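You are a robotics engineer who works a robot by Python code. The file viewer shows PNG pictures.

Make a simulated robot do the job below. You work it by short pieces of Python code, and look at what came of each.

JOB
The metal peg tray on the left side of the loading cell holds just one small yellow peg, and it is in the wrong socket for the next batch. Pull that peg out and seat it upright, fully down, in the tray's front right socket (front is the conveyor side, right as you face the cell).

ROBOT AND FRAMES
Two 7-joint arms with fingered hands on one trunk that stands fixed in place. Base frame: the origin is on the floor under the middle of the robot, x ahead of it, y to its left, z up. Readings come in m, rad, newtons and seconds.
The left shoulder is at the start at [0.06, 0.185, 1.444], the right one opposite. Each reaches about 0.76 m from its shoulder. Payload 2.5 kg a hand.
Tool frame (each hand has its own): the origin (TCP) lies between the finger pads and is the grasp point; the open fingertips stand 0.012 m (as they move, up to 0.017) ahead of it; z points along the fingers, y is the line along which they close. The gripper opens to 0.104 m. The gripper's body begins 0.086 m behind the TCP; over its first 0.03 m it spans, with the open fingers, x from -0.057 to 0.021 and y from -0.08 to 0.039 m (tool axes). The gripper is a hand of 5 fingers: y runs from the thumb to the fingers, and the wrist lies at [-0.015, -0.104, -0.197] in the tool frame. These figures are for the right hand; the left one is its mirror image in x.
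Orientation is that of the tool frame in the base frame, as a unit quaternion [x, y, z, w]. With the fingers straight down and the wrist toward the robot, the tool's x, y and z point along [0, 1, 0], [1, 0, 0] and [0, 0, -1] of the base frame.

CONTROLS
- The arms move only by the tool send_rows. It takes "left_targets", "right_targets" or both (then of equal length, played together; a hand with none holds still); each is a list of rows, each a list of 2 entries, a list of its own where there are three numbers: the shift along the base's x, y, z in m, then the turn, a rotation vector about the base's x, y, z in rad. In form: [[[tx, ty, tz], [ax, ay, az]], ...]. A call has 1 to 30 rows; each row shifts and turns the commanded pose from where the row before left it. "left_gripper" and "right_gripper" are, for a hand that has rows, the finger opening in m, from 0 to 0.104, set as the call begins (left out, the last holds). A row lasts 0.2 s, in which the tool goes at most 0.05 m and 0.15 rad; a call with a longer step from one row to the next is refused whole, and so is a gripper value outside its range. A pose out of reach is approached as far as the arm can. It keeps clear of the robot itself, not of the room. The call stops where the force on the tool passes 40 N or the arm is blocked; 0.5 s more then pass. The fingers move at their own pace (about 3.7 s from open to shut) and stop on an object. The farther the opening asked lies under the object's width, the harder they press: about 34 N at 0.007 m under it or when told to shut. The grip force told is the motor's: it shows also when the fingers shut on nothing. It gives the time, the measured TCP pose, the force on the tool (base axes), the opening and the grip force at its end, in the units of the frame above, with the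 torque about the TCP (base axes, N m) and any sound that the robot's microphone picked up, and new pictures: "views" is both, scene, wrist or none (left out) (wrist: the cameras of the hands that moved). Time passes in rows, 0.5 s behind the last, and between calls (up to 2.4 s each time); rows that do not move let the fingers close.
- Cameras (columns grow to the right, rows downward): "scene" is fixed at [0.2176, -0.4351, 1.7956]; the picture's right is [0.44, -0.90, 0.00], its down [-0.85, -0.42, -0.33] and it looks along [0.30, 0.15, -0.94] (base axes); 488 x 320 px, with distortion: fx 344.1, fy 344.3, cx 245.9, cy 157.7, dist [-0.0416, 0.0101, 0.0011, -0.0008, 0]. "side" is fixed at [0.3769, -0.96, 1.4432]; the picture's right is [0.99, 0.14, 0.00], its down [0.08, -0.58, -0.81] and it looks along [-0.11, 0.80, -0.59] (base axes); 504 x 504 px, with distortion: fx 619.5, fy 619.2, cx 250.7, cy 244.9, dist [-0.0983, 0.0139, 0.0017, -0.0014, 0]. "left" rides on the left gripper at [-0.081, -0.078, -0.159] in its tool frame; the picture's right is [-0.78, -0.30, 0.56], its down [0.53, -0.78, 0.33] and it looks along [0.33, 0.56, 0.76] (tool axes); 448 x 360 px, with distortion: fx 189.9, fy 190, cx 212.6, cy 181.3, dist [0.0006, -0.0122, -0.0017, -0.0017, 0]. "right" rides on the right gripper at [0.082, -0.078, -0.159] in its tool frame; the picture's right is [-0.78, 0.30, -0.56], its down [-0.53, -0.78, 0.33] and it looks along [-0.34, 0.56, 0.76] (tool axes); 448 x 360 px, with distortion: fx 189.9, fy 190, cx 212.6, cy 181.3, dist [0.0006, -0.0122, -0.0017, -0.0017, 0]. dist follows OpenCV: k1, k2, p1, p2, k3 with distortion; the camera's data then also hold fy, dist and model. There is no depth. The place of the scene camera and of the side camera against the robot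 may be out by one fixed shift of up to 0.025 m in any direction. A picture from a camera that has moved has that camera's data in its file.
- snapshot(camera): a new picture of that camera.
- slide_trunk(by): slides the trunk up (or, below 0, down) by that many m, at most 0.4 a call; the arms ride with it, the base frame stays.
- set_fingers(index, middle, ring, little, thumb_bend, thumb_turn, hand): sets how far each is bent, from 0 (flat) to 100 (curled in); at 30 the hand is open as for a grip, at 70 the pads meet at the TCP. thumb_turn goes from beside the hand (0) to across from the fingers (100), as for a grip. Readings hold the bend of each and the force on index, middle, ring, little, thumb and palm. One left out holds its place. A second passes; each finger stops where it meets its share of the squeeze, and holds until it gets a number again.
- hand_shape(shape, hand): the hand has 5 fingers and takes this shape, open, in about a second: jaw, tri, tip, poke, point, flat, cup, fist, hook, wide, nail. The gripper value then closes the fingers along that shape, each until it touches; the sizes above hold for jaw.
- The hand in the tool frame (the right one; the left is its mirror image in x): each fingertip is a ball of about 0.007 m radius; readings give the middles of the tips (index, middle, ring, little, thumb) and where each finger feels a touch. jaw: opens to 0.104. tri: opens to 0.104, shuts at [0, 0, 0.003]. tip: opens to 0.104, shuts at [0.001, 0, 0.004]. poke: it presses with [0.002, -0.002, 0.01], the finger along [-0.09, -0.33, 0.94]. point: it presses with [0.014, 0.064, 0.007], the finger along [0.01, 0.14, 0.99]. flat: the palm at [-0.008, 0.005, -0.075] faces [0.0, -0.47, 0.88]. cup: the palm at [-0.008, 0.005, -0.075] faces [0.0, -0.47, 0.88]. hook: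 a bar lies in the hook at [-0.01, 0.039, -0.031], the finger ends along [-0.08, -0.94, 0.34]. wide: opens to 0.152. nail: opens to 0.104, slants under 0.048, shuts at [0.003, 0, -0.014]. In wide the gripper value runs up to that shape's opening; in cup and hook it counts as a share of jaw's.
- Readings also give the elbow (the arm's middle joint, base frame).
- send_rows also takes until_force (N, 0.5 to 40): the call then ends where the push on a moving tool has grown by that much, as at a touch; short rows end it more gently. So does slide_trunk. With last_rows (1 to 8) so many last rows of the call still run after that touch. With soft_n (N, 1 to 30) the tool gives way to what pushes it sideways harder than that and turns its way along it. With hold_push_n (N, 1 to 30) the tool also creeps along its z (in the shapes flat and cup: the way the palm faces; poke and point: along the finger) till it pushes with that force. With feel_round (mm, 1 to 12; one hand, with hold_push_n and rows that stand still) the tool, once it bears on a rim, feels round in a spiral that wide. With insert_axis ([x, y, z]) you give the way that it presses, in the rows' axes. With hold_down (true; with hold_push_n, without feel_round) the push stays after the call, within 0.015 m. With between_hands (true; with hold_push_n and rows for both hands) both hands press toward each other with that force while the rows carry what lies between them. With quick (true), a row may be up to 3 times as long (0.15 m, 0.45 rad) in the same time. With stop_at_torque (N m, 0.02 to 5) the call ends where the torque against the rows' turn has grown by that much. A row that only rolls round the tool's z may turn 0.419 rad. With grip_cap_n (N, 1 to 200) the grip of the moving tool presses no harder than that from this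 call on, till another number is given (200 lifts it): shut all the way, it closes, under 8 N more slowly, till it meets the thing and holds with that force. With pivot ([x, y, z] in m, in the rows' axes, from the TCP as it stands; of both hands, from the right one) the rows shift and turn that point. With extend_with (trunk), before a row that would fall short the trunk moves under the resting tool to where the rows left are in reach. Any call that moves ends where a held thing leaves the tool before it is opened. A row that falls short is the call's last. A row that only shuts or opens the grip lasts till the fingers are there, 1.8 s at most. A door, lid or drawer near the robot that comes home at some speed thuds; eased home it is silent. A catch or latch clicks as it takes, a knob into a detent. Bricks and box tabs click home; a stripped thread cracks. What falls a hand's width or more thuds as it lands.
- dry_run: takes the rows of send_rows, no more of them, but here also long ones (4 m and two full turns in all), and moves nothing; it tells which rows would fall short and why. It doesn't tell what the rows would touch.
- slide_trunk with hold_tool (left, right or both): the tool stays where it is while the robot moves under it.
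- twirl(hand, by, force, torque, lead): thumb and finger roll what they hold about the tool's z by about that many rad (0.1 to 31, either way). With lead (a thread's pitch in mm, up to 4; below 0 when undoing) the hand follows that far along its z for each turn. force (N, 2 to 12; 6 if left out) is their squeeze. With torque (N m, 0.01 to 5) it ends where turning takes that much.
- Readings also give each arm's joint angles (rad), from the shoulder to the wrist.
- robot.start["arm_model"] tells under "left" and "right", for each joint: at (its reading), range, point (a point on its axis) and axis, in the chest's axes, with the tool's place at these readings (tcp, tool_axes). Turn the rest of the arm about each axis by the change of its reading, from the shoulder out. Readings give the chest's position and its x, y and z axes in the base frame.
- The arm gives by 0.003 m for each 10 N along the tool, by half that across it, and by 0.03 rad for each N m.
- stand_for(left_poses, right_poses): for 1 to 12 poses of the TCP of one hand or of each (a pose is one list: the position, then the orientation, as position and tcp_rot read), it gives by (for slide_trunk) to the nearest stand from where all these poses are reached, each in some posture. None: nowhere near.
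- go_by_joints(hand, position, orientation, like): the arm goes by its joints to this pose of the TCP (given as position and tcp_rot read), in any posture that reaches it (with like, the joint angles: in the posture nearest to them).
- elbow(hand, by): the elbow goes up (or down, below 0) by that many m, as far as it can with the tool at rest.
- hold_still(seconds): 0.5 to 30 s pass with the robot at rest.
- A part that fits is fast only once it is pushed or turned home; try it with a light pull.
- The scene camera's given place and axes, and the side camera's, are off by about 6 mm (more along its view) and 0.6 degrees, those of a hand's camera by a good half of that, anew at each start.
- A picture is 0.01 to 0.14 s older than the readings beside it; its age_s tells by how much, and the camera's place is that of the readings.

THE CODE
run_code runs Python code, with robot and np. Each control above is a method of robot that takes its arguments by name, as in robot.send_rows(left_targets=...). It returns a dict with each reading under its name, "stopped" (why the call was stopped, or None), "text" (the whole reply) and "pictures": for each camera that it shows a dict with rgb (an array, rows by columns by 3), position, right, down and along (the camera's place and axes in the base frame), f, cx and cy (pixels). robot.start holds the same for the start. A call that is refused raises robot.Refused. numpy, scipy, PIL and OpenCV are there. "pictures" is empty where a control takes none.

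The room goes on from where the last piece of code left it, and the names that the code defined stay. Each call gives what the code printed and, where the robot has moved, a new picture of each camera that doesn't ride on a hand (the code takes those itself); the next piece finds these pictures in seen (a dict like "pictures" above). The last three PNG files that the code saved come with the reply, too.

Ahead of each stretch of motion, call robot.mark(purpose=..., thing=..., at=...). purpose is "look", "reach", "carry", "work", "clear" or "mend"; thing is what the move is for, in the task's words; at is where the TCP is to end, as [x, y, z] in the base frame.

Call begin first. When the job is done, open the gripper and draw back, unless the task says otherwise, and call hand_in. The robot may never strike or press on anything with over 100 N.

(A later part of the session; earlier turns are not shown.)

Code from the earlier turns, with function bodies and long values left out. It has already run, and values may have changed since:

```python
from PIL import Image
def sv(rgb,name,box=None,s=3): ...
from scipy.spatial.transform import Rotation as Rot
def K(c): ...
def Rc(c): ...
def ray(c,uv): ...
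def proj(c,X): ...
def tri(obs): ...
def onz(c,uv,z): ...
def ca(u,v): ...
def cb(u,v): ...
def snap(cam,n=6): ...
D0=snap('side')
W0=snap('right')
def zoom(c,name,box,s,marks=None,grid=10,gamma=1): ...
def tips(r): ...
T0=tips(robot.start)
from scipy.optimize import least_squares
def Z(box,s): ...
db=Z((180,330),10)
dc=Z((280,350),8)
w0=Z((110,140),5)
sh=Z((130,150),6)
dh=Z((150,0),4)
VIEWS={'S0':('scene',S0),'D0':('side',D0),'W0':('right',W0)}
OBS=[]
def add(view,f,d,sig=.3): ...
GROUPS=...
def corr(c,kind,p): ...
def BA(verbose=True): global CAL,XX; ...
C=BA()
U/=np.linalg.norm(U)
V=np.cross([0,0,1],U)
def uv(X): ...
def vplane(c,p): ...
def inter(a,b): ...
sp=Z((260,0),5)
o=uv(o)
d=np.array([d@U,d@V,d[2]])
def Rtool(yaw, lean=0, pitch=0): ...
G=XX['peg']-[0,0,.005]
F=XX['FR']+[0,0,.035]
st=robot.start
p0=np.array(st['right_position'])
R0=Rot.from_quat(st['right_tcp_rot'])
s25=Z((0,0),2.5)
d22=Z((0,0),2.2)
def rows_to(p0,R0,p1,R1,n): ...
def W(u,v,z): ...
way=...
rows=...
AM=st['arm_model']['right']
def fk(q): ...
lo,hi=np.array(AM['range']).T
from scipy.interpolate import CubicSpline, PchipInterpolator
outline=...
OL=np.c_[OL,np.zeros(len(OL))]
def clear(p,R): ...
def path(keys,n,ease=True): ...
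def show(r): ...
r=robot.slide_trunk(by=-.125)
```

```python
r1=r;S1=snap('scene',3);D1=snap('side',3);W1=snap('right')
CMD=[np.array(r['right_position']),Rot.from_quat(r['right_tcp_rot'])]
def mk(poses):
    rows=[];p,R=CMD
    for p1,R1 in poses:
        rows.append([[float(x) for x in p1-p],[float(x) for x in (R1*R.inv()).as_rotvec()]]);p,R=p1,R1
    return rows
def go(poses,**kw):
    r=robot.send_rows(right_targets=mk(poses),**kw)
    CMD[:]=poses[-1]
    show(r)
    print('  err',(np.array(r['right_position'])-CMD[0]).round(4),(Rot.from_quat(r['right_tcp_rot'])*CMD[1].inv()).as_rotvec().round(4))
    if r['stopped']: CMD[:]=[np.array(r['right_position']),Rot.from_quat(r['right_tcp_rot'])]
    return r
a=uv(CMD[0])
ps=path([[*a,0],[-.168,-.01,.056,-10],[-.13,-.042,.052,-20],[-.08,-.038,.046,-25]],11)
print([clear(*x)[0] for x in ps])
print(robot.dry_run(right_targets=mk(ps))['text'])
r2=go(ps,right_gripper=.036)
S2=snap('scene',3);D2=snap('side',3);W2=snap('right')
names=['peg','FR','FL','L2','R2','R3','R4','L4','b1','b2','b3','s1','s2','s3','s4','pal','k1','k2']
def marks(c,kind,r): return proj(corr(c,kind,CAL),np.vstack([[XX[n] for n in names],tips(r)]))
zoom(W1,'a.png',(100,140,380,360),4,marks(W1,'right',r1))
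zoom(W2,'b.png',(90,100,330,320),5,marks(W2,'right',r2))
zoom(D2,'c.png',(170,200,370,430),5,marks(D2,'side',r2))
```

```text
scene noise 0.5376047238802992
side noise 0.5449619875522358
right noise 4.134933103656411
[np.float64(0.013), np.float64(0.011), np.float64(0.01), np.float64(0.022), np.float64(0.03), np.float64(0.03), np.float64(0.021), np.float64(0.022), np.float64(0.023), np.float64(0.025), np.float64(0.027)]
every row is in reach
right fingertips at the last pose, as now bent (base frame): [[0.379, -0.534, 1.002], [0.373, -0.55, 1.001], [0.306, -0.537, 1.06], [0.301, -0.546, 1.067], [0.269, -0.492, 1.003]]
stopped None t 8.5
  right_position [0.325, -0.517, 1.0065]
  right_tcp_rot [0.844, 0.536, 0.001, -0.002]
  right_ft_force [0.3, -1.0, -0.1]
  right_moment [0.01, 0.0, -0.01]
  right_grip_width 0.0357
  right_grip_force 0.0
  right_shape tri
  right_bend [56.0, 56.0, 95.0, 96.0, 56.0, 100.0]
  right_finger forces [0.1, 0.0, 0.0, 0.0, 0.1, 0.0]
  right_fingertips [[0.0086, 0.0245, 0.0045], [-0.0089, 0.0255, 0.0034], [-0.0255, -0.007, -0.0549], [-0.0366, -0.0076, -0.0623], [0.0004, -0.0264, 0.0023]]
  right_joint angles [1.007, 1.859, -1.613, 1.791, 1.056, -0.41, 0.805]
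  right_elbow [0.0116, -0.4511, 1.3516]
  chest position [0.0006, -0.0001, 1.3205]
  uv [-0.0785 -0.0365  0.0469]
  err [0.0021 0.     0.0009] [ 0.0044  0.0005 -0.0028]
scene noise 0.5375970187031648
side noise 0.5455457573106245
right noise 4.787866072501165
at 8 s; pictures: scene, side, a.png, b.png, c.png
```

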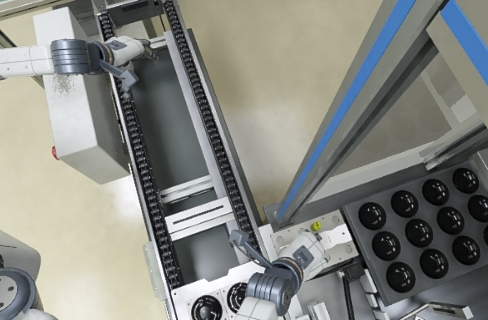

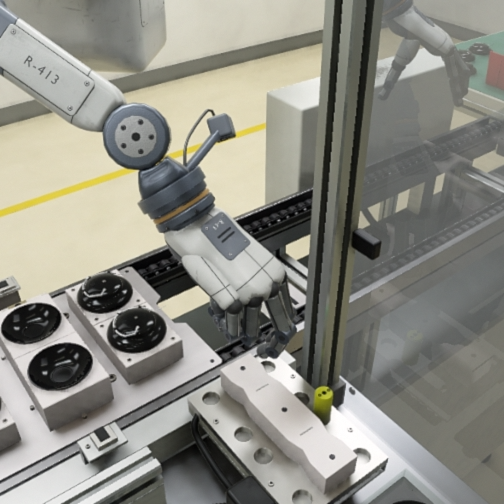

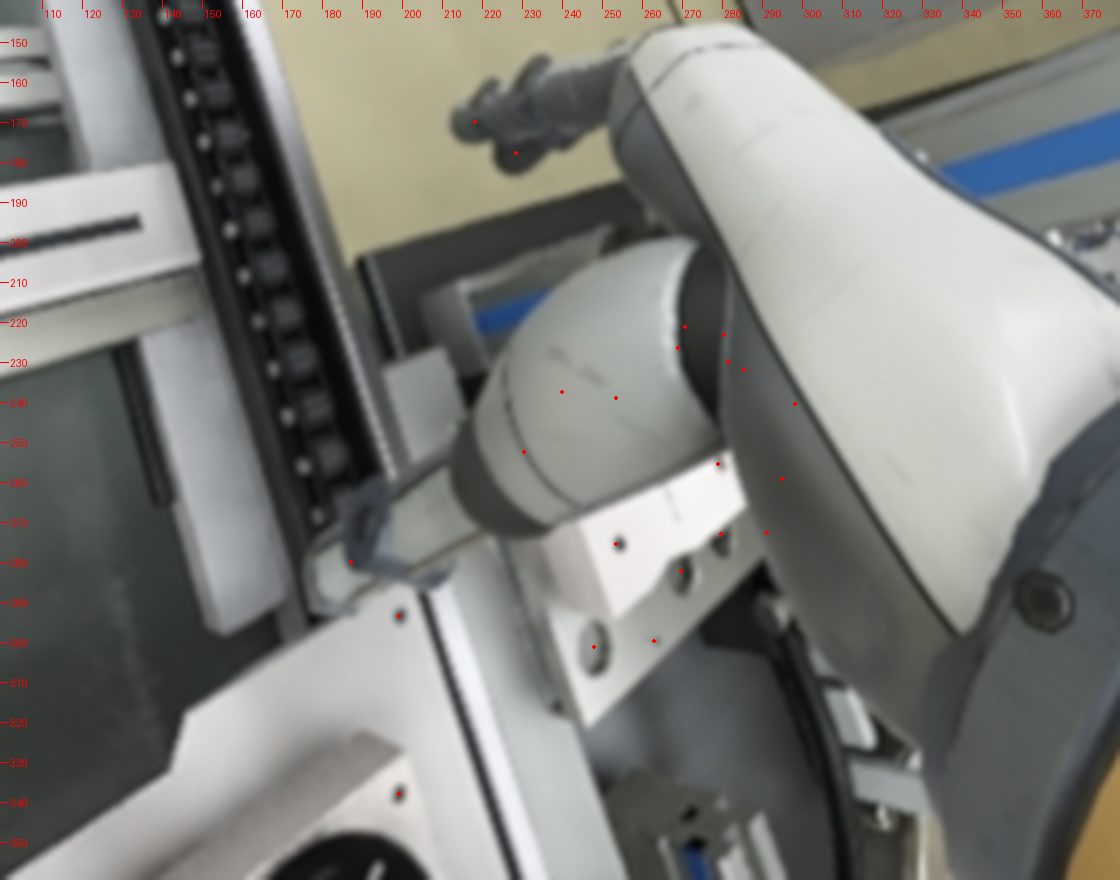

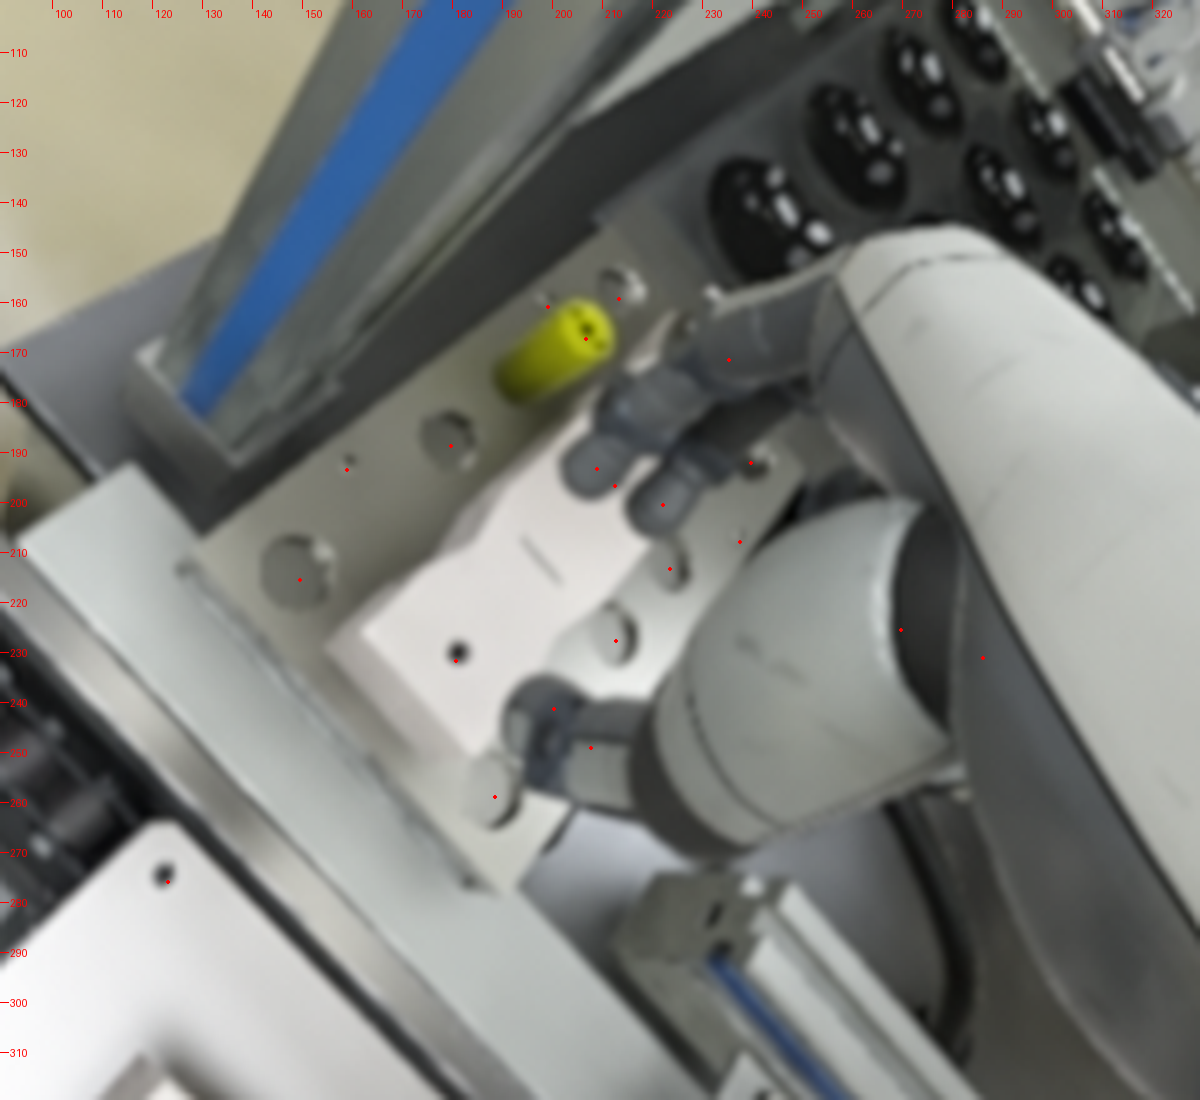

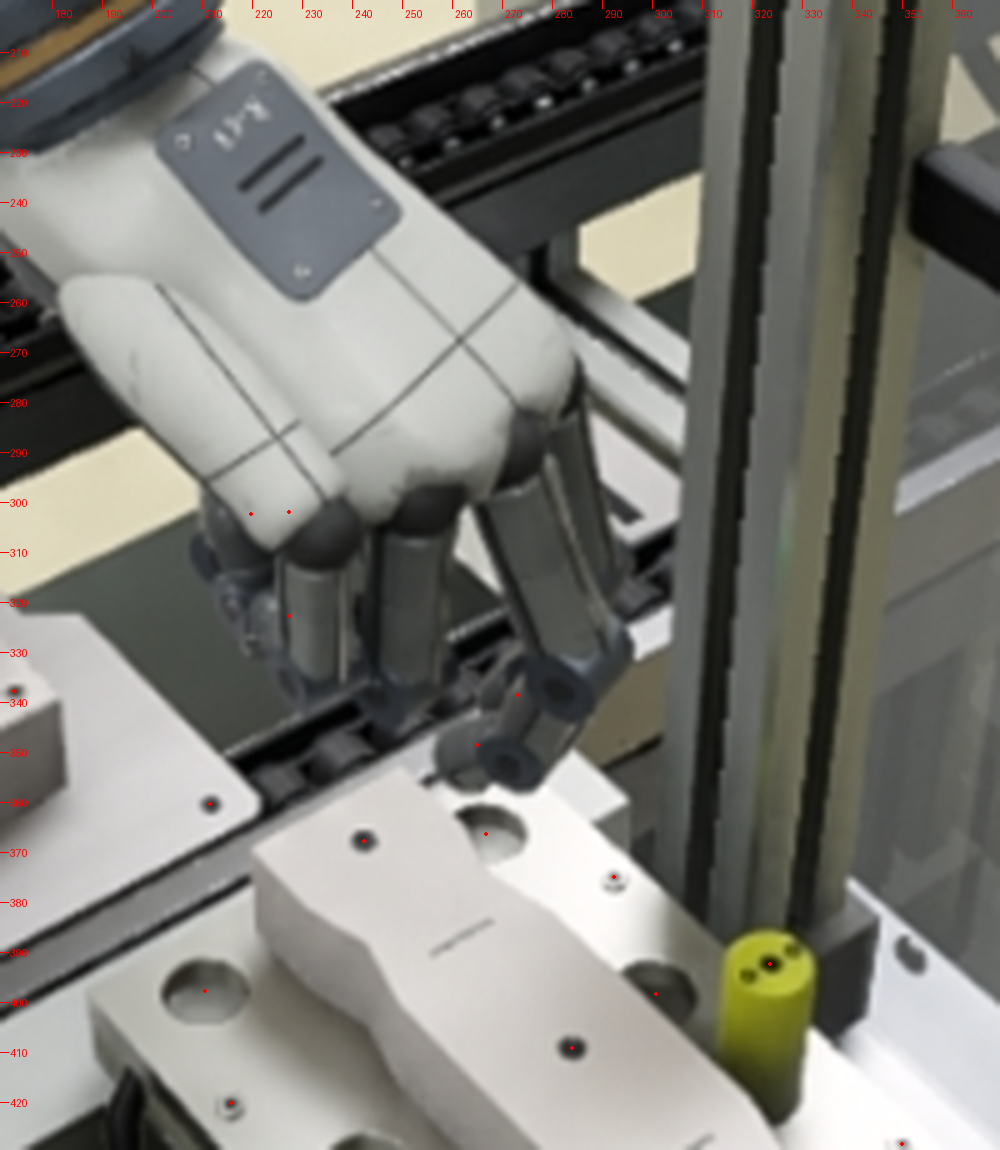

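```python
zoom(W2,'a.png',(135,150,245,280),9,grid=5)
def panel(items,name):
    ims=[]
    for c,box,s in items:
        ims.append(Image.fromarray(c['rgb']).crop(box).resize(((box[2]-box[0])*s,(box[3]-box[1])*s),Image.LANCZOS))
    w=max(i.width for i in ims);h=max(i.height for i in ims)
    o=Image.new('RGB',(w*2,h*((len(ims)+1)//2)))
    for k,i in enumerate(ims): o.paste(i,((k%2)*w,(k//2)*h))
    o.save(name)
panel([(D0,(220,10,320,110),6),(D1,(220,130,320,230),6),(S1,(215,180,275,240),10),(S2,(275,220,335,280),10)],'b.png')
zoom(W1,'c.png',(180,240,300,350),9,grid=5)
print(W2['position'],np.array(r2['right_position'])+Rot.from_quat(r2['right_tcp_rot']).apply([.082,-.078,-.159]))
for c,r in ((W0,robot.start),(W1,r1),(W2,r2)):
    R=Rot.from_quat(r['right_tcp_rot']);print(R.inv().apply(c['position']-np.array(r['right_position'])).round(4),R.inv().apply(Rc(c)).round(4).tolist())
```

```text
[ 0.2877 -0.4105  1.1647] [ 0.28934087 -0.41032497  1.16599252]
[ 0.0808 -0.0776 -0.1587] [[-0.7754, 0.2967, -0.5575], [-0.5358, -0.7764, 0.3318], [-0.3344, 0.5561, 0.761]]
[ 0.0813 -0.0782 -0.1583] [[-0.776, 0.297, -0.5564], [-0.5351, -0.7771, 0.3314], [-0.3339, 0.5549, 0.762]]
[ 0.0811 -0.0794 -0.1577] [[-0.7766, 0.2963, -0.5561], [-0.5353, -0.7755, 0.3344], [-0.3321, 0.5574, 0.7609]]
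at 8 s; pictures: a.png, b.png, c.png
```

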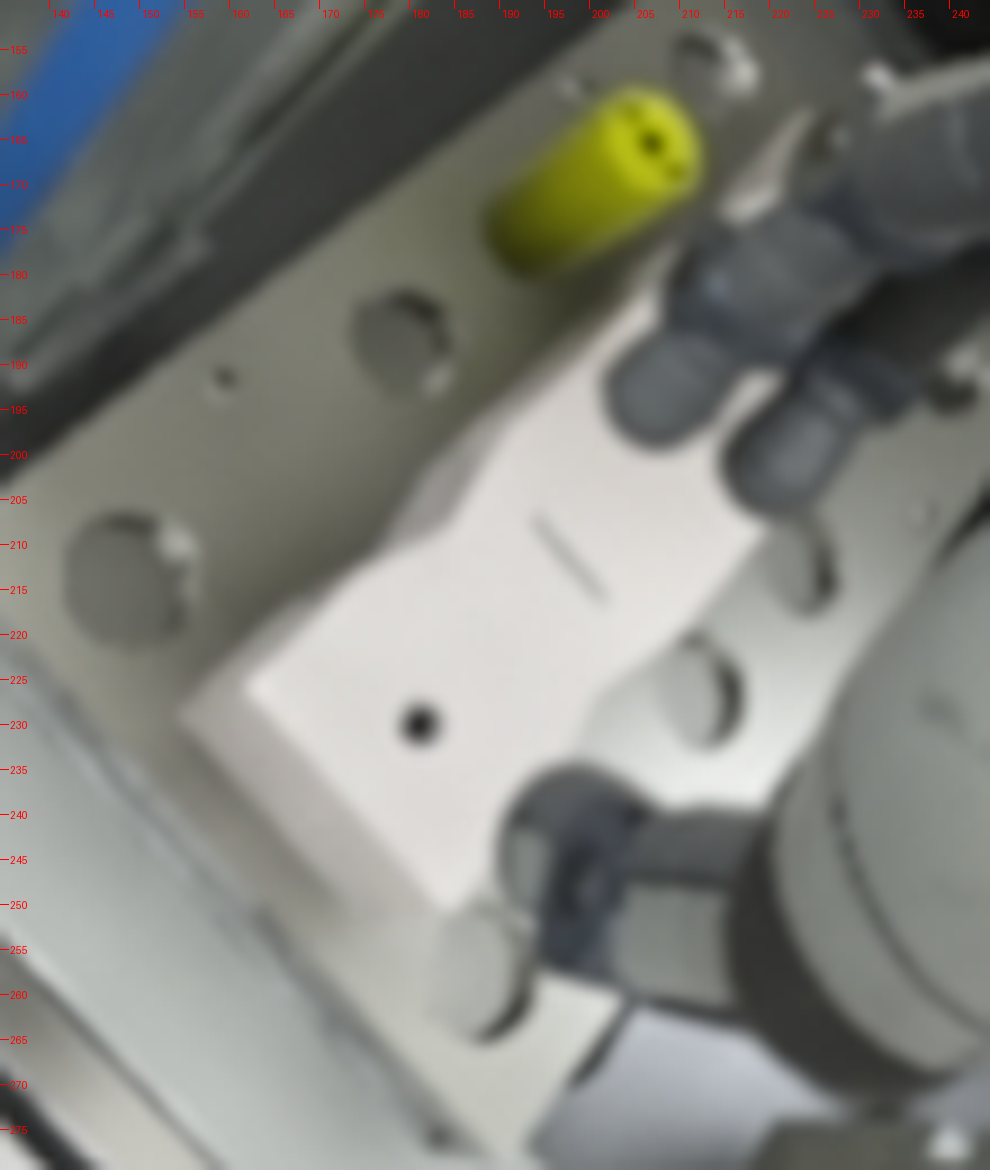

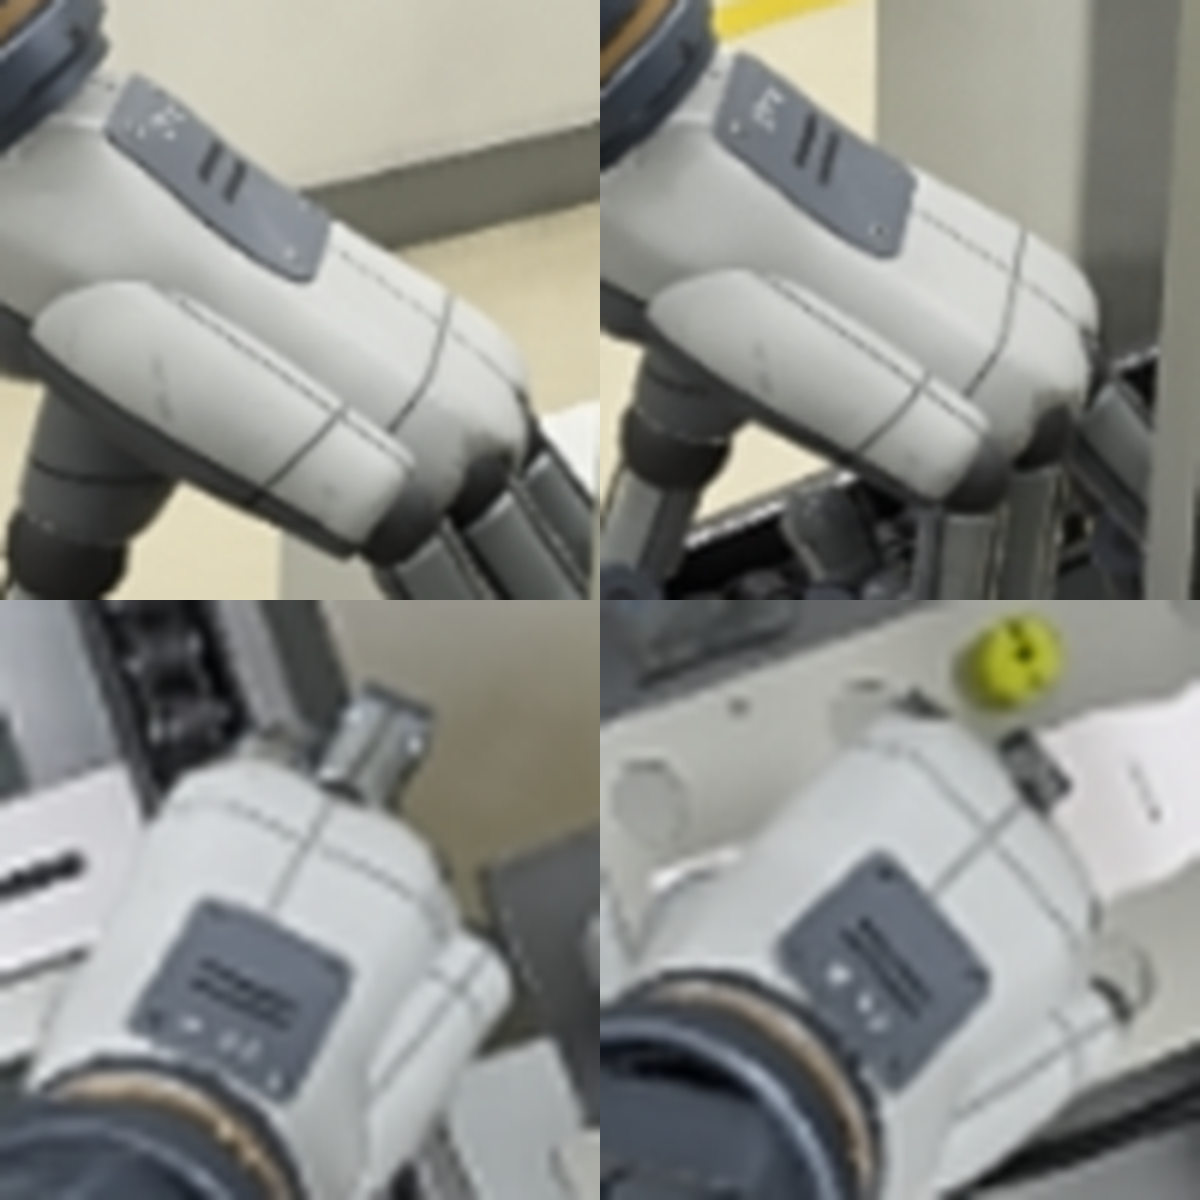

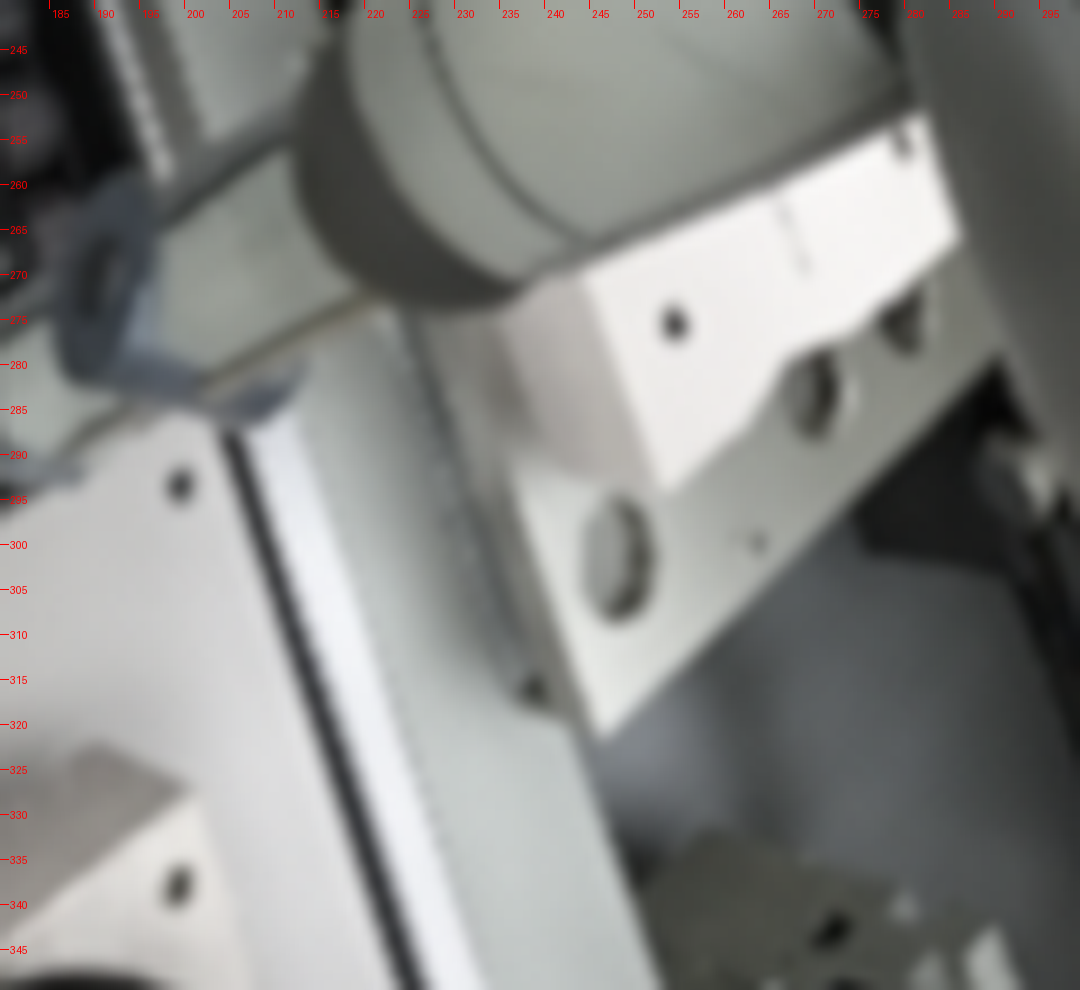

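```python
Rs=Rot.from_quat(robot.start['right_tcp_rot']);CT=Rs.inv().apply(W0['position']-np.array(robot.start['right_position']));RCT=Rs.inv()*Rot.from_matrix(Rc(W0).T)
def pose(Wc):
    R=Rot.from_matrix(Rc(Wc).T)*RCT.inv();return Wc['position']-R.apply(CT),R
print(pose(W2)[0],CMD[0])
VIEWS['W1']=('right',W1);VIEWS['W2']=('right',W2)
OBS=[o for o in OBS if not o[1].startswith('h')]
add('W2',Z((135,150),9),dict(peg=(652,143),b1=(420,724),s3=(225,377),FL=(129,582),L2=(402,342),barFL=(243,689,.5),FR=(481,974,.5),R2=(699,690,.5)))
add('W2',Z((90,100),5),dict(pal=(164,875),rail=(131,462,.6),rail2=(17,540,.6)))
add('W1',Z((180,240),9),dict(b1=(675,324),pal=(180,486),k1=(178,887),FR=(617,558),s1=(758,543),barFR=(667,494,.5),b2=(903,146,.6)))
HOBS=[]
def addh(view,wv,f,d,sig=.35):
    for k,p in d.items(): HOBS.append((view,wv,k,f(*p[:2]),sig))
addh('D0','W0',Z((220,10),6),dict(h2=(290,253),h3=(126,129),hx=(443,326),hy=(332,421)))
addh('D0','W1',Z((120,130),6),dict(h2=(878,230),h3=(735,127),hx=(1015,278),hy=(917,393)))
addh('D0','W2',Z((170,200),5),dict(h1=(376,203),h2=(302,271),h3=(183,141),hx=(460,342),hy=(277,437)))
addh('S0','W0',sh,dict(h1=(630,286),h2=(712,326),h3=(672,398)))
addh('S0','W1',Z((215,120),10),dict(h1=(213,916),h2=(332,974),h3=(274,1078),hx=(308,845),hy=(455,990)))
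addh('S0','W2',Z((215,160),10),dict(h1=(886,874),h2=(970,974),h3=(887,1062),hx=(987,840),hy=(1072,1034)))
# fingertips: (view, pose view, tool point, pixel, sigma)
f0=np.array(robot.start['right_fingertips']);f1=np.array(r1['right_fingertips']);f2=np.array(r2['right_fingertips'])
w1=Z((100,140),4);w2=Z((135,150),9);d2=Z((170,200),5)
TIP=[('D0','W0',f0[4],dh(262,595),1.0),('W0','W0',f0[0],w0(545,160),.8),('W0','W0',f0[1],w0(598,200),.8),('W0','W0',f0[2],w0(659,228),.8),
('W1','W1',f1[0],w1(470,123),.8),('W1','W1',f1[1],w1(513,155),.8),('W2','W2',f2[0],w2(657,397),.8),('W2','W2',f2[1],w2(773,465),.8),('W2','W2',f2[4],w2(575,832),1.),('D0','W2',f2[1],d2(468,755),1.)]
def BA(verbose=True):
    global CAL,XX,POSE,HH
    names=sorted({o[1] for o in OBS}); hn=sorted({o[2] for o in HOBS}); x0=[]
    for n in names:
        ob=[(VIEWS[o[0]][1],o[2]) for o in OBS if o[1]==n]
        x0.append(tri(ob)[0] if len(ob)>1 else onz(*ob[0],.917))
    x0+=[[0,0,-.11]]*len(hn)
    wv=[k for k,v in VIEWS.items() if v[0]=='right']
    sig=np.array([.004,.004,.007,.007,.007,.007]*2+[.0025,.0025,.004,.004,.004,.004]+[.012]*3+[.0003,.0003,.0003,.001,.001,.001]*len(wv))
    N=len(sig)
    def cams(p):
        C={};PS={}
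        for k,(kind,c) in VIEWS.items():
            if kind=='right':
                j=21+6*wv.index(k); q=np.zeros(21);q[12:18]=p[j:j+6];c=corr(c,kind,q);PS[k]=pose(c)
            C[k]=corr(c,kind,p)
        return C,PS
    def f(x):
        p=x[:N];Xs=dict(zip(names+hn,x[N:].reshape(-1,3)));C,PS=cams(p)
        r=[(proj(C[v],Xs[n])[0]-uv_)/s for v,n,uv_,s in OBS]
        r+=[(proj(C[v],PS[w][0]+PS[w][1].apply(Xs[n]))[0]-uv_)/s for v,w,n,uv_,s in HOBS]
        r+=[(proj(C[v],PS[w][0]+PS[w][1].apply(t))[0]-uv_)/s for v,w,t,uv_,s in TIP]+[p/sig]
        for g in GROUPS:
            z=np.array([Xs[n][2] for n in g]); r.append((z-z.mean())/.0001)
        return np.concatenate(r)
    s=least_squares(f,np.r_[np.zeros(N),np.ravel(x0)],x_scale=.001)
    CAL=s.x[:21];XX=dict(zip(names+hn,s.x[N:].reshape(-1,3)))
    sd=np.sqrt(np.diag(np.linalg.inv(s.jac.T@s.jac)))[N:].reshape(-1,3)
    print('cost',s.cost,'cal',CAL.round(4))
    for i,o in enumerate(OBS+HOBS+TIP):
        if np.abs(s.fun[2*i:2*i+2]).max()>1.8: print('res',o[:3],s.fun[2*i:2*i+2].round(1))
    if verbose:
        for n,e in zip(names+hn,sd):
            if n in ('peg','FR','b1','b2','FL','L2','L4','R3'): print(n,XX[n].round(4),e.round(4))
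    C,POSE=cams(s.x[:N]);return C
C=BA()
U=XX['b3']-XX['b1'];U[2]=0;U/=np.linalg.norm(U);V=np.cross([0,0,1],U)
zt=XX['peg'][2];zs=XX['FR'][2]
print('peg dia',np.linalg.norm(onz(C['D0'],dc(277,342),zt)-onz(C['D0'],dc(427,342),zt)),'socket',np.linalg.norm(onz(C['D0'],db(221,684),zs)-onz(C['D0'],db(401,682),zs)))
e=onz(C['D0'],db(311,614),zs);print([(d,((proj(C['D0'],e-[0,0,d])[0]-[180,330]+.5)*10).round()) for d in (.006,.007,.008,.009,.01)])
```

```text
[ 0.32397561 -0.51568092  1.00545998] [ 0.32291401 -0.51702146  1.0055818 ]
cost 34.2749182618886 cal [ 0.0011  0.0022  0.0091  0.0062 -0.0034 -0.008   0.0019 -0.0031 -0.0053
 -0.0024 -0.0032 -0.0011  0.0005  0.0009  0.0017 -0.005  -0.0029  0.004
  0.0119 -0.0071 -0.0004]
FL [ 0.342  -0.481   0.9211] [0.0006 0.0006 0.0009]
FR [ 0.2873 -0.5354  0.9211] [0.0006 0.0007 0.0009]
L2 [ 0.384  -0.5225  0.9211] [0.0007 0.0007 0.0009]
L4 [ 0.4494 -0.588   0.9211] [0.0008 0.0009 0.0009]
R3 [ 0.3526 -0.6005  0.9211] [0.0007 0.0008 0.0009]
b1 [ 0.3188 -0.5125  0.9486] [0.0005 0.0006 0.0008]
b2 [ 0.3689 -0.5623  0.9486] [0.0006 0.0007 0.0008]
peg [ 0.4072 -0.5462  0.9617] [0.0006 0.0007 0.0008]
peg dia 0.01904040158600621 socket 0.019537734358237014
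[(0.006, array([313., 650.])), (0.007, array([313., 656.])), (0.008, array([313., 662.])), (0.009, array([314., 668.])), (0.01, array([314., 674.]))]
at 8 s; pictures: none, as the robot has not moved
```

```python
a=uv(CMD[0])
ps=path([[*a,-25],[-.035,-.02,.040,-25],[-.001,-.0004,.020,-25]],7)
print([clear(*x)[0] for x in ps])
print(robot.dry_run(right_targets=mk(ps))['text'])
robot.mark(purpose='reach',thing='small yellow peg',at=[float(x) for x in W(-.001,0,-.005)])
r3=go(ps)
S3=snap('scene',3);D3=snap('side',3);W3=snap('right')
print(uv(pose(W3)[0]))
def marks(c,kind,r,Wc):
    p,R=pose(Wc);return proj(corr(c,kind,CAL),np.vstack([[XX[n] for n in names],p+R.apply(np.array(r['right_fingertips']))]))
zoom(W3,'a.png',(135,165,255,295),8,marks(W3,'right',r3,W3),grid=5)
zoom(D3,'b.png',(240,230,400,440),5,marks(D3,'side',r3,W3))
zoom(S3,'c.png',(250,170,370,280),8)
```

```text
[np.float64(0.028), np.float64(0.027), np.float64(0.026), np.float64(0.025), np.float64(0.022), np.float64(0.02), np.float64(0.019)]
every row is in reach
right fingertips at the last pose, as now bent (base frame): [[0.433, -0.548, 0.977], [0.426, -0.565, 0.977], [0.39, -0.565, 1.036], [0.384, -0.575, 1.043], [0.383, -0.535, 0.978]]
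stopped None t 10.2
  right_position [0.4068, -0.5465, 0.981]
  right_tcp_rot [0.844, 0.537, 0.001, -0.003]
  right_ft_force [0.0, 1.2, 0.4]
  right_moment [0.01, 0.01, 0.02]
  right_grip_width 0.0357
  right_grip_force 0.1
  right_shape tri
  right_bend [56.0, 56.0, 95.0, 96.0, 56.0, 100.0]
  right_finger forces [0.0, 0.0, 0.0, 0.1, 0.0, 0.0]
  right_fingertips [[0.0086, 0.0245, 0.0045], [-0.0089, 0.0255, 0.0034], [-0.0255, -0.007, -0.0549], [-0.0366, -0.0076, -0.0623], [0.0004, -0.0264, 0.0023]]
  right_joint angles [0.99, 1.534, -1.506, 1.372, 1.321, -0.456, 0.511]
  right_elbow [0.0874, -0.454, 1.3036]
  chest position [0.0009, -0.0003, 1.3205]
  uv [-0.     -0.0005  0.0193]
  err [ 0.0006 -0.0008 -0.0007] [ 0.0061  0.0015 -0.0012]
scene noise 0.538329935297174
side noise 0.5453926065769444
right noise 4.791957187019724
[-0.001  -0.0011  0.0199]
at 10 s; pictures: scene, side, a.png, b.png, c.png
```

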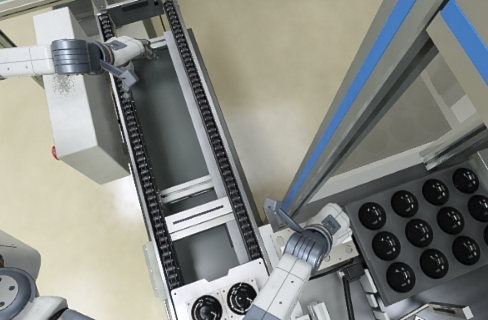

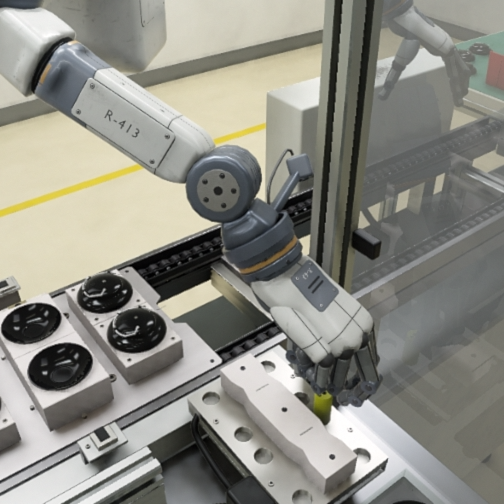

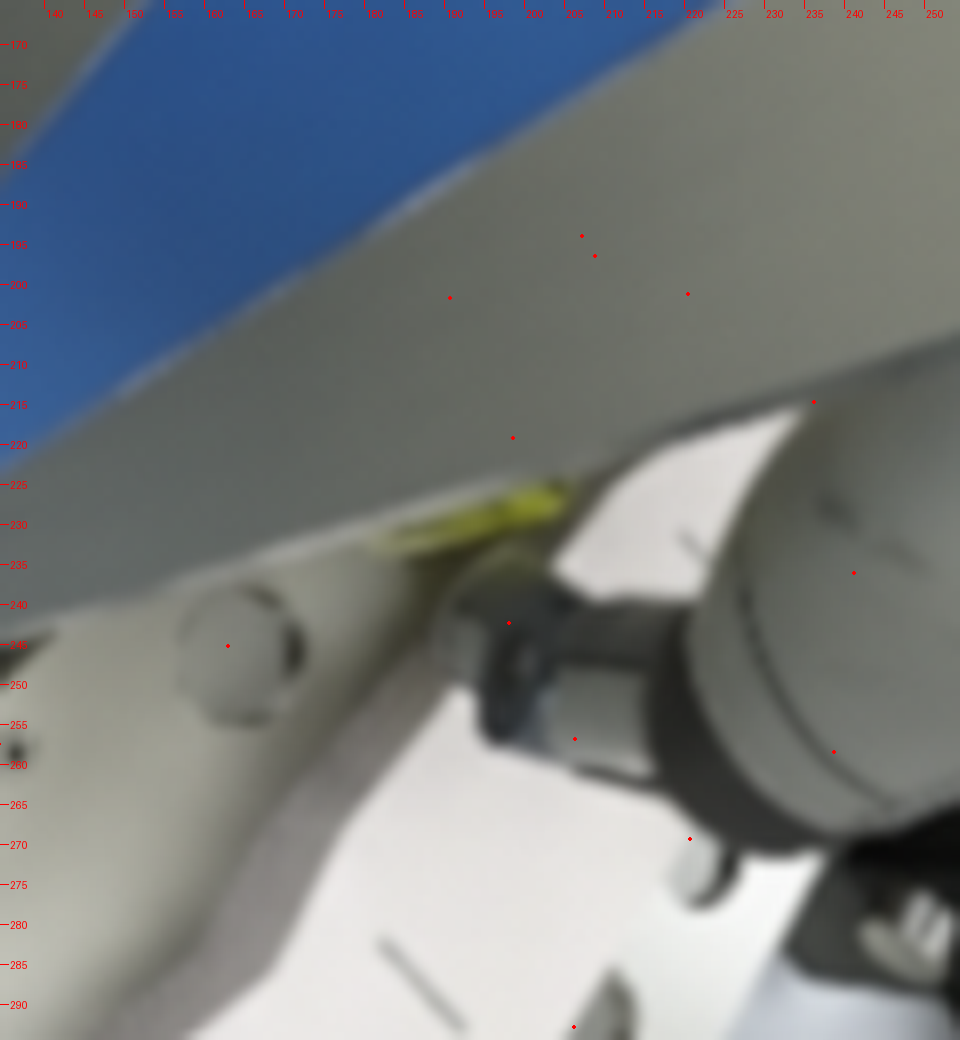

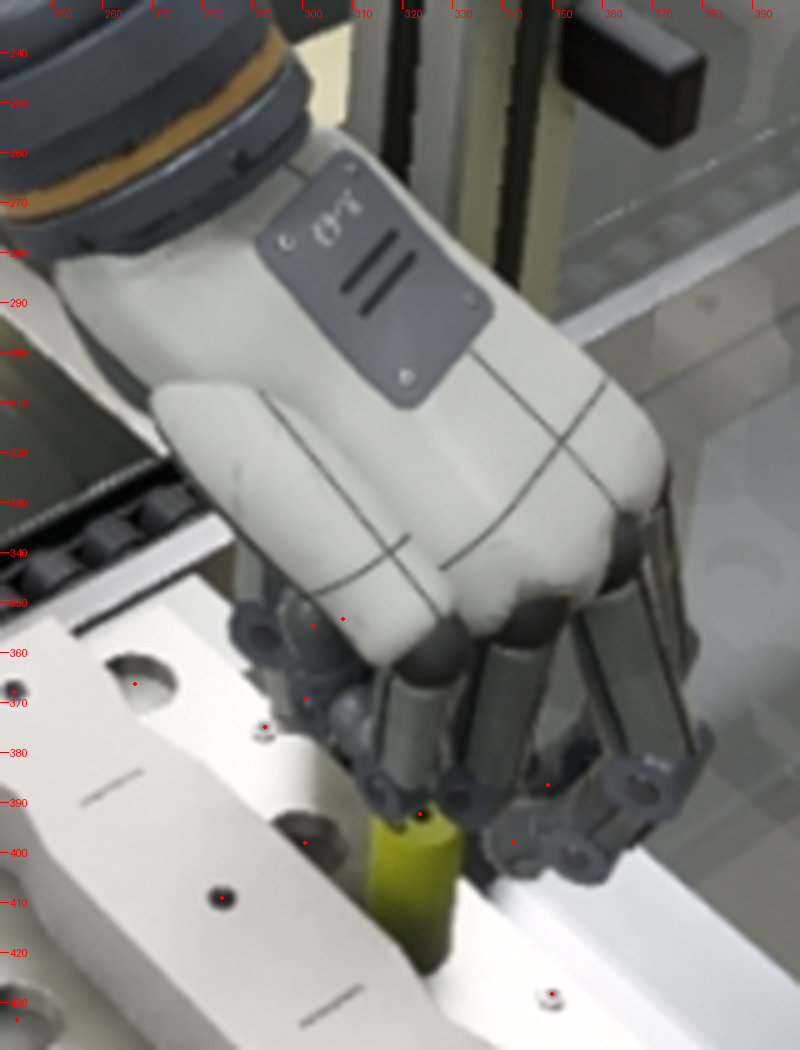

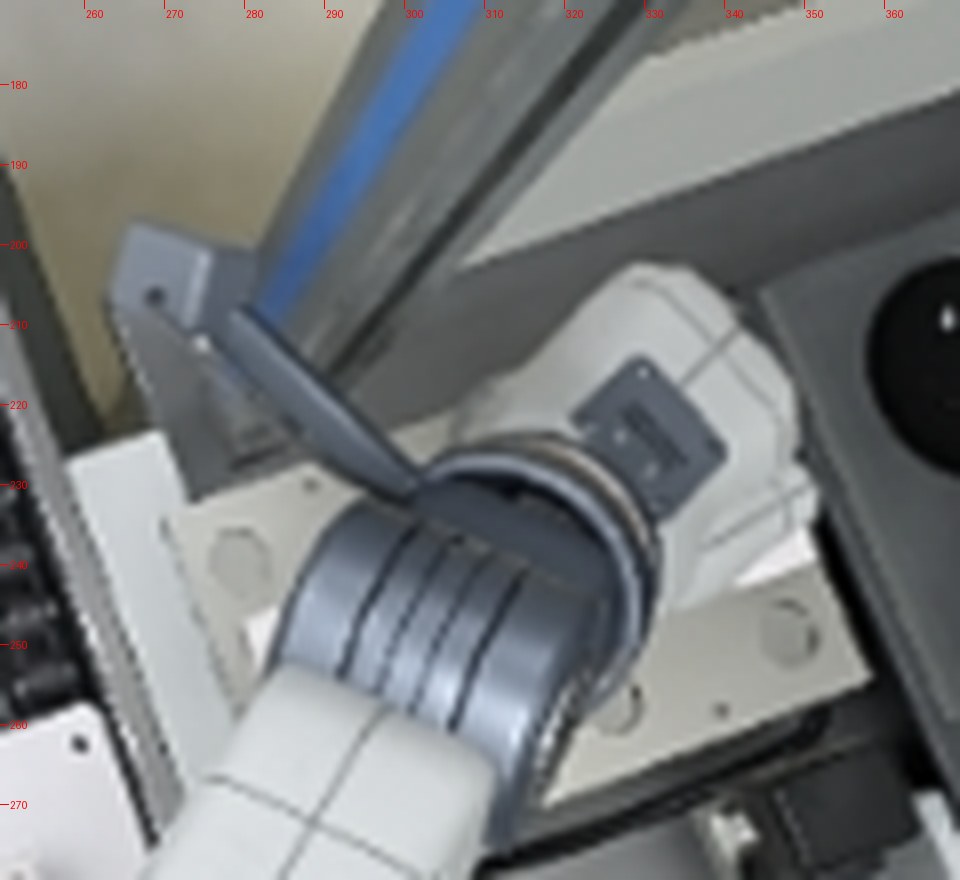

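```python
zoom(W3,'a.png',(80,220,240,360),7,marks(W3,'right',r3,W3),grid=5)
```

```text
at 10 s; pictures: a.png
```

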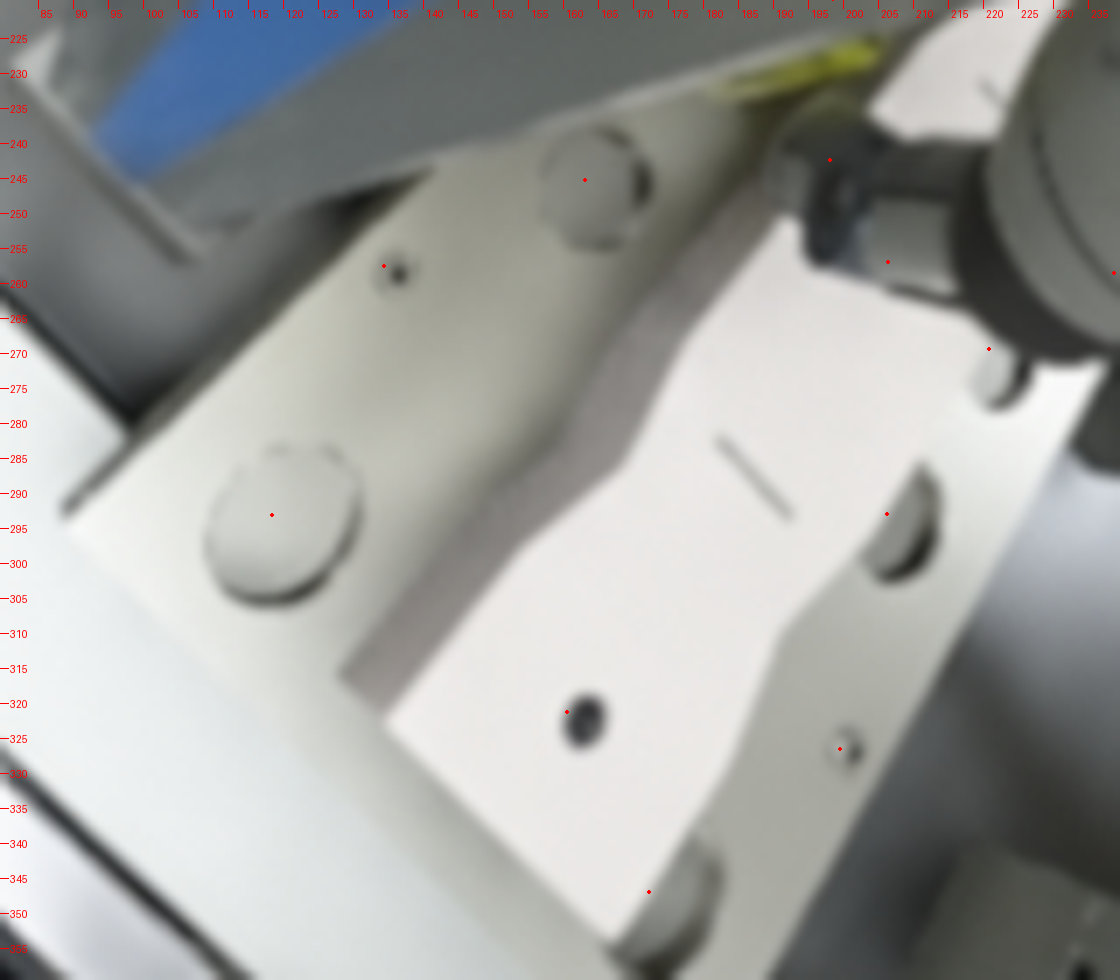

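```python
VIEWS['W3']=('right',W3)
add('W3',Z((80,220),7),dict(b1=(584,721),s3=(399,273),FL=(284,525),L2=(596,189),s1=(855,751,.5),barFL=(384,722,.5),barFR=(611,940,.6)))
addh('D0','W3',Z((240,230),5),dict(h1=(471,298),h2=(407,376),h3=(287,241),hx=(562,442),hy=(390,553)))
addh('S0','W3',Z((250,170),8),dict(h1=(643,372),h2=(711,449),hx=(724,346),hy=(790,498)))
TIP.append(('D0','W3',f2[1],Z((240,230),5)(521,842),1.))
import inspect,types
def BA(verbose=True,sp=.0008,sr=.0025):
    global CAL,XX,POSE,HH
    names=sorted({o[1] for o in OBS}); hn=sorted({o[2] for o in HOBS}); x0=[]
    for n in names:
        ob=[(VIEWS[o[0]][1],o[2]) for o in OBS if o[1]==n]
        x0.append(tri(ob)[0] if len(ob)>1 else onz(*ob[0],.917))
    x0+=[[0,0,-.11]]*len(hn)
    wv=[k for k,v in VIEWS.items() if v[0]=='right']
    sig=np.array([.004,.004,.007,.007,.007,.007]*2+[.0025,.0025,.004,.004,.004,.004]+[.012]*3+([sp]*3+[sr]*3)*len(wv))
    N=len(sig)
    def cams(p):
        C={};PS={}
        for k,(kind,c) in VIEWS.items():
            if kind=='right':
                j=21+6*wv.index(k); q=np.zeros(21);q[12:18]=p[j:j+6];c=corr(c,kind,q);PS[k]=pose(c)
            C[k]=corr(c,kind,p)
        return C,PS
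    def f(x):
        p=x[:N];Xs=dict(zip(names+hn,x[N:].reshape(-1,3)));C,PS=cams(p)
        r=[(proj(C[v],Xs[n])[0]-uv_)/s for v,n,uv_,s in OBS]
        r+=[(proj(C[v],PS[w][0]+PS[w][1].apply(Xs[n]))[0]-uv_)/s for v,w,n,uv_,s in HOBS]
        r+=[(proj(C[v],PS[w][0]+PS[w][1].apply(t))[0]-uv_)/s for v,w,t,uv_,s in TIP]+[p/sig]
        for g in GROUPS:
            z=np.array([Xs[n][2] for n in g]); r.append((z-z.mean())/.0001)
        return np.concatenate(r)
    s=least_squares(f,np.r_[np.zeros(N),np.ravel(x0)],x_scale=.001)
    CAL=s.x[:21];XX=dict(zip(names+hn,s.x[N:].reshape(-1,3)))
    print('cost',s.cost,'cal',CAL.round(4))
    for i,o in enumerate(OBS+HOBS+TIP):
        if np.abs(s.fun[2*i:2*i+2]).max()>1.8: print('res',o[:3],s.fun[2*i:2*i+2].round(1))
    if verbose:
        for n in ('peg','FR','b1'): print(n,XX[n].round(4))
    C,POSE=cams(s.x[:N])
    for k in wv:
        a=pose(VIEWS[k][1]);print(k,'true-read',(POSE[k][0]-a[0]).round(4),(POSE[k][1]*a[1].inv()).as_rotvec().round(4))
    return C
C=BA()
p,R=POSE['W3'];print('peg top in tool',R.inv().apply(XX['peg']-p).round(4),'true-cmd',(p-CMD[0]).round(4),(R*CMD[1].inv()).as_rotvec().round(4))
```

```text
cost 43.85397011970996 cal [ 0.0009  0.0015  0.0083  0.0059 -0.0034 -0.0092  0.0013 -0.0024 -0.0057
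 -0.004  -0.005  -0.0018 -0.0001  0.0003  0.0006 -0.0026 -0.0049  0.0021
  0.0106 -0.008  -0.0001]
res ('S0', 'W3', 'hy') [-2.2  0.1]
peg [ 0.4064 -0.5466  0.962 ]
FR [ 0.2864 -0.5356  0.9213]
b1 [ 0.318  -0.5129  0.9489]
W0 true-read [0.     0.0002 0.0001] [-0.0002 -0.0021 -0.0008]
W1 true-read [0.0001 0.0001 0.0004] [-0.     -0.0015  0.0017]
W2 true-read [-0.0008 -0.0009 -0.0001] [-0.0013  0.0028 -0.0005]
W3 true-read [ 0.0007  0.0007 -0.0002] [0.0016 0.0001 0.    ]
peg top in tool [-0.0011  0.0006  0.0195] true-cmd [ 0.0002  0.0002 -0.0002] [ 0.0086  0.0007 -0.0025]
at 10 s; pictures: none, as the robot has not moved
```

```python
def line(p1,R1=None,fr=(1,)):
    p0,R0=CMD;R1=R0 if R1 is None else R1;rv=(R1*R0.inv()).as_rotvec()
    return [(p0+(p1-p0)*t,Rot.from_rotvec(rv*t)*R0) for t in fr]
G=CMD[0]+CMD[1].apply([-.0008,-.0003,.0245])
robot.mark(purpose='reach',thing='small yellow peg',at=[float(x) for x in G])
r=go(line(G,fr=(.2,.4,.6,.8,.93,1)),until_force=5)
if not r['stopped'] and max(r['right_finger forces'])<.5:
    r4=go([tuple(CMD)]*2,right_gripper=0.,grip_cap_n=15)
    print(r4['text'])
D4=snap('side',3);W4=snap('right')
print(uv(pose(W4)[0]))
zoom(W4,'a.png',(135,165,255,295),6,grid=5)
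zoom(D4,'b.png',(260,320,400,460),6)
```

```text
stopped None t 11.7
  right_position [0.4045, -0.5462, 0.957]
  right_tcp_rot [0.844, 0.537, 0.001, -0.002]
  right_ft_force [-0.1, -0.9, 0.1]
  right_moment [0.03, -0.02, 0.0]
  right_grip_width 0.0357
  right_grip_force 0.0
  right_shape tri
  right_bend [56.0, 56.0, 95.0, 96.0, 56.0, 100.0]
  right_finger forces [0.1, 0.0, 0.0, 0.1, 0.1, 0.0]
  right_fingertips [[0.0086, 0.0245, 0.0045], [-0.0089, 0.0255, 0.0034], [-0.0255, -0.007, -0.0549], [-0.0366, -0.0076, -0.0623], [0.0004, -0.0264, 0.0023]]
  right_joint angles [0.942, 1.487, -1.534, 1.318, 1.3, -0.38, 0.548]
  right_elbow [0.0968, -0.4543, 1.2933]
  chest position [0.0007, -0.0002, 1.3205]
  uv [-0.0016 -0.001  -0.005 ]
  err [-0.0011  0.0001 -0.0002] [ 0.0044  0.0005 -0.0012]
stopped None t 13.6
  right_position [0.4047, -0.5464, 0.957]
  right_tcp_rot [0.844, 0.537, 0.001, -0.001]
  right_ft_force [0.7, 0.4, -0.1]
  right_mean force [0.41, -0.08, 0.04]
  right_moment [-0.03, -0.02, 0.01]
  right_grip_width 0.0098
  right_grip_force 10.7
  right_shape tri
  right_bend [68.0, 66.0, 99.0, 100.0, 65.0, 100.0]
  right_finger forces [5.7, 7.6, 0.0, 0.0, 12.2, 0.1]
  right_fingertips [[0.01, 0.0089, 0.0035], [-0.0081, 0.0118, 0.0041], [-0.0249, -0.0071, -0.0618], [-0.0355, -0.0067, -0.0665], [0.0007, -0.0145, 0.0028]]
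  right_touch [[0.0063, 0.006, 0.0039], [-0.0053, 0.0079, 0.0038], None, None, [0.0009, -0.0088, 0.0024]]
  right_joint angles [0.942, 1.487, -1.534, 1.318, 1.299, -0.38, 0.548]
  right_elbow [0.0968, -0.4543, 1.2933]
  chest position [0.0008, -0.0002, 1.3205]
  uv [-0.0014 -0.001  -0.005 ]
  err [-0.0009 -0.0001 -0.0002] [ 0.0028 -0.0006 -0.0012]
clock: 13.6
left_position: [0.5313, -0.0193, 1.0699]
left_tcp_rot: [0.707, 0.707, 0.0, 0.0]
left_ft_force: [-0.9, -0.2, -0.1]
left_mean force: [-0.09, -0.04, 0.08]
left_moment: [-0.02, 0.02, 0.02]
left_grip_width: 0.1036
left_grip_force: 0.0
left_shape: jaw
left_bend: [30.0, 30.0, 30.0, 30.0, 30.0, 97.0]
left_finger forces: [0.0, 0.0, 0.1, 0.0, 0.0, 0.1]
left_fingertips: [[-0.006, 0.0576, 0.003], [0.0104, 0.06, 0.0025], [0.0287, 0.0598, -0.0001], [0.0429, 0.0569, -0.0188], [0.0002, -0.0589, 0.0024]]
left_joint angles: [1.187, 0.218, -1.243, 1.494, 0.581, -1.497, 1.138]
left_elbow: [0.3096, 0.2244, 1.2259]
right_position: [0.4047, -0.5464, 0.957]
right_tcp_rot: [0.844, 0.537, 0.001, -0.001]
right_ft_force: [0.7, 0.4, -0.1]
right_mean force: [0.41, -0.08, 0.04]
right_moment: [-0.03, -0.02, 0.01]
right_grip_width: 0.0098
right_grip_force: 10.7
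right_shape: tri
right_bend: [68.0, 66.0, 99.0, 100.0, 65.0, 100.0]
right_finger forces: [5.7, 7.6, 0.0, 0.0, 12.2, 0.1]
right_fingertips: [[0.01, 0.0089, 0.0035], [-0.0081, 0.0118, 0.0041], [-0.0249, -0.0071, -0.0618], [-0.0355, -0.0067, -0.0665], [0.0007, -0.0145, 0.0028]]
right_touch: [[0.0063, 0.006, 0.0039], [-0.0053, 0.0079, 0.0038], -, -, [0.0009, -0.0088, 0.0024]]
right_joint angles: [0.942, 1.487, -1.534, 1.318, 1.299, -0.38, 0.548]
right_elbow: [0.0968, -0.4543, 1.2933]
right joints allow a turn about the tool's z of: [0.0, 0.0]
trunk travel left (down, up): [-0.714, 0.226]
chest position: [0.0008, -0.0002, 1.3205]
chest axes: [[1.0, 0.0, -0.0001], [0.0, 1.0, 0.0], [0.0001, 0.0, 1.0]]
side noise 0.5459198358640366
right noise 3.238164529324366
[-0.002   0.0001 -0.0047]
at 14 s; pictures: scene, side, a.png, b.png
```

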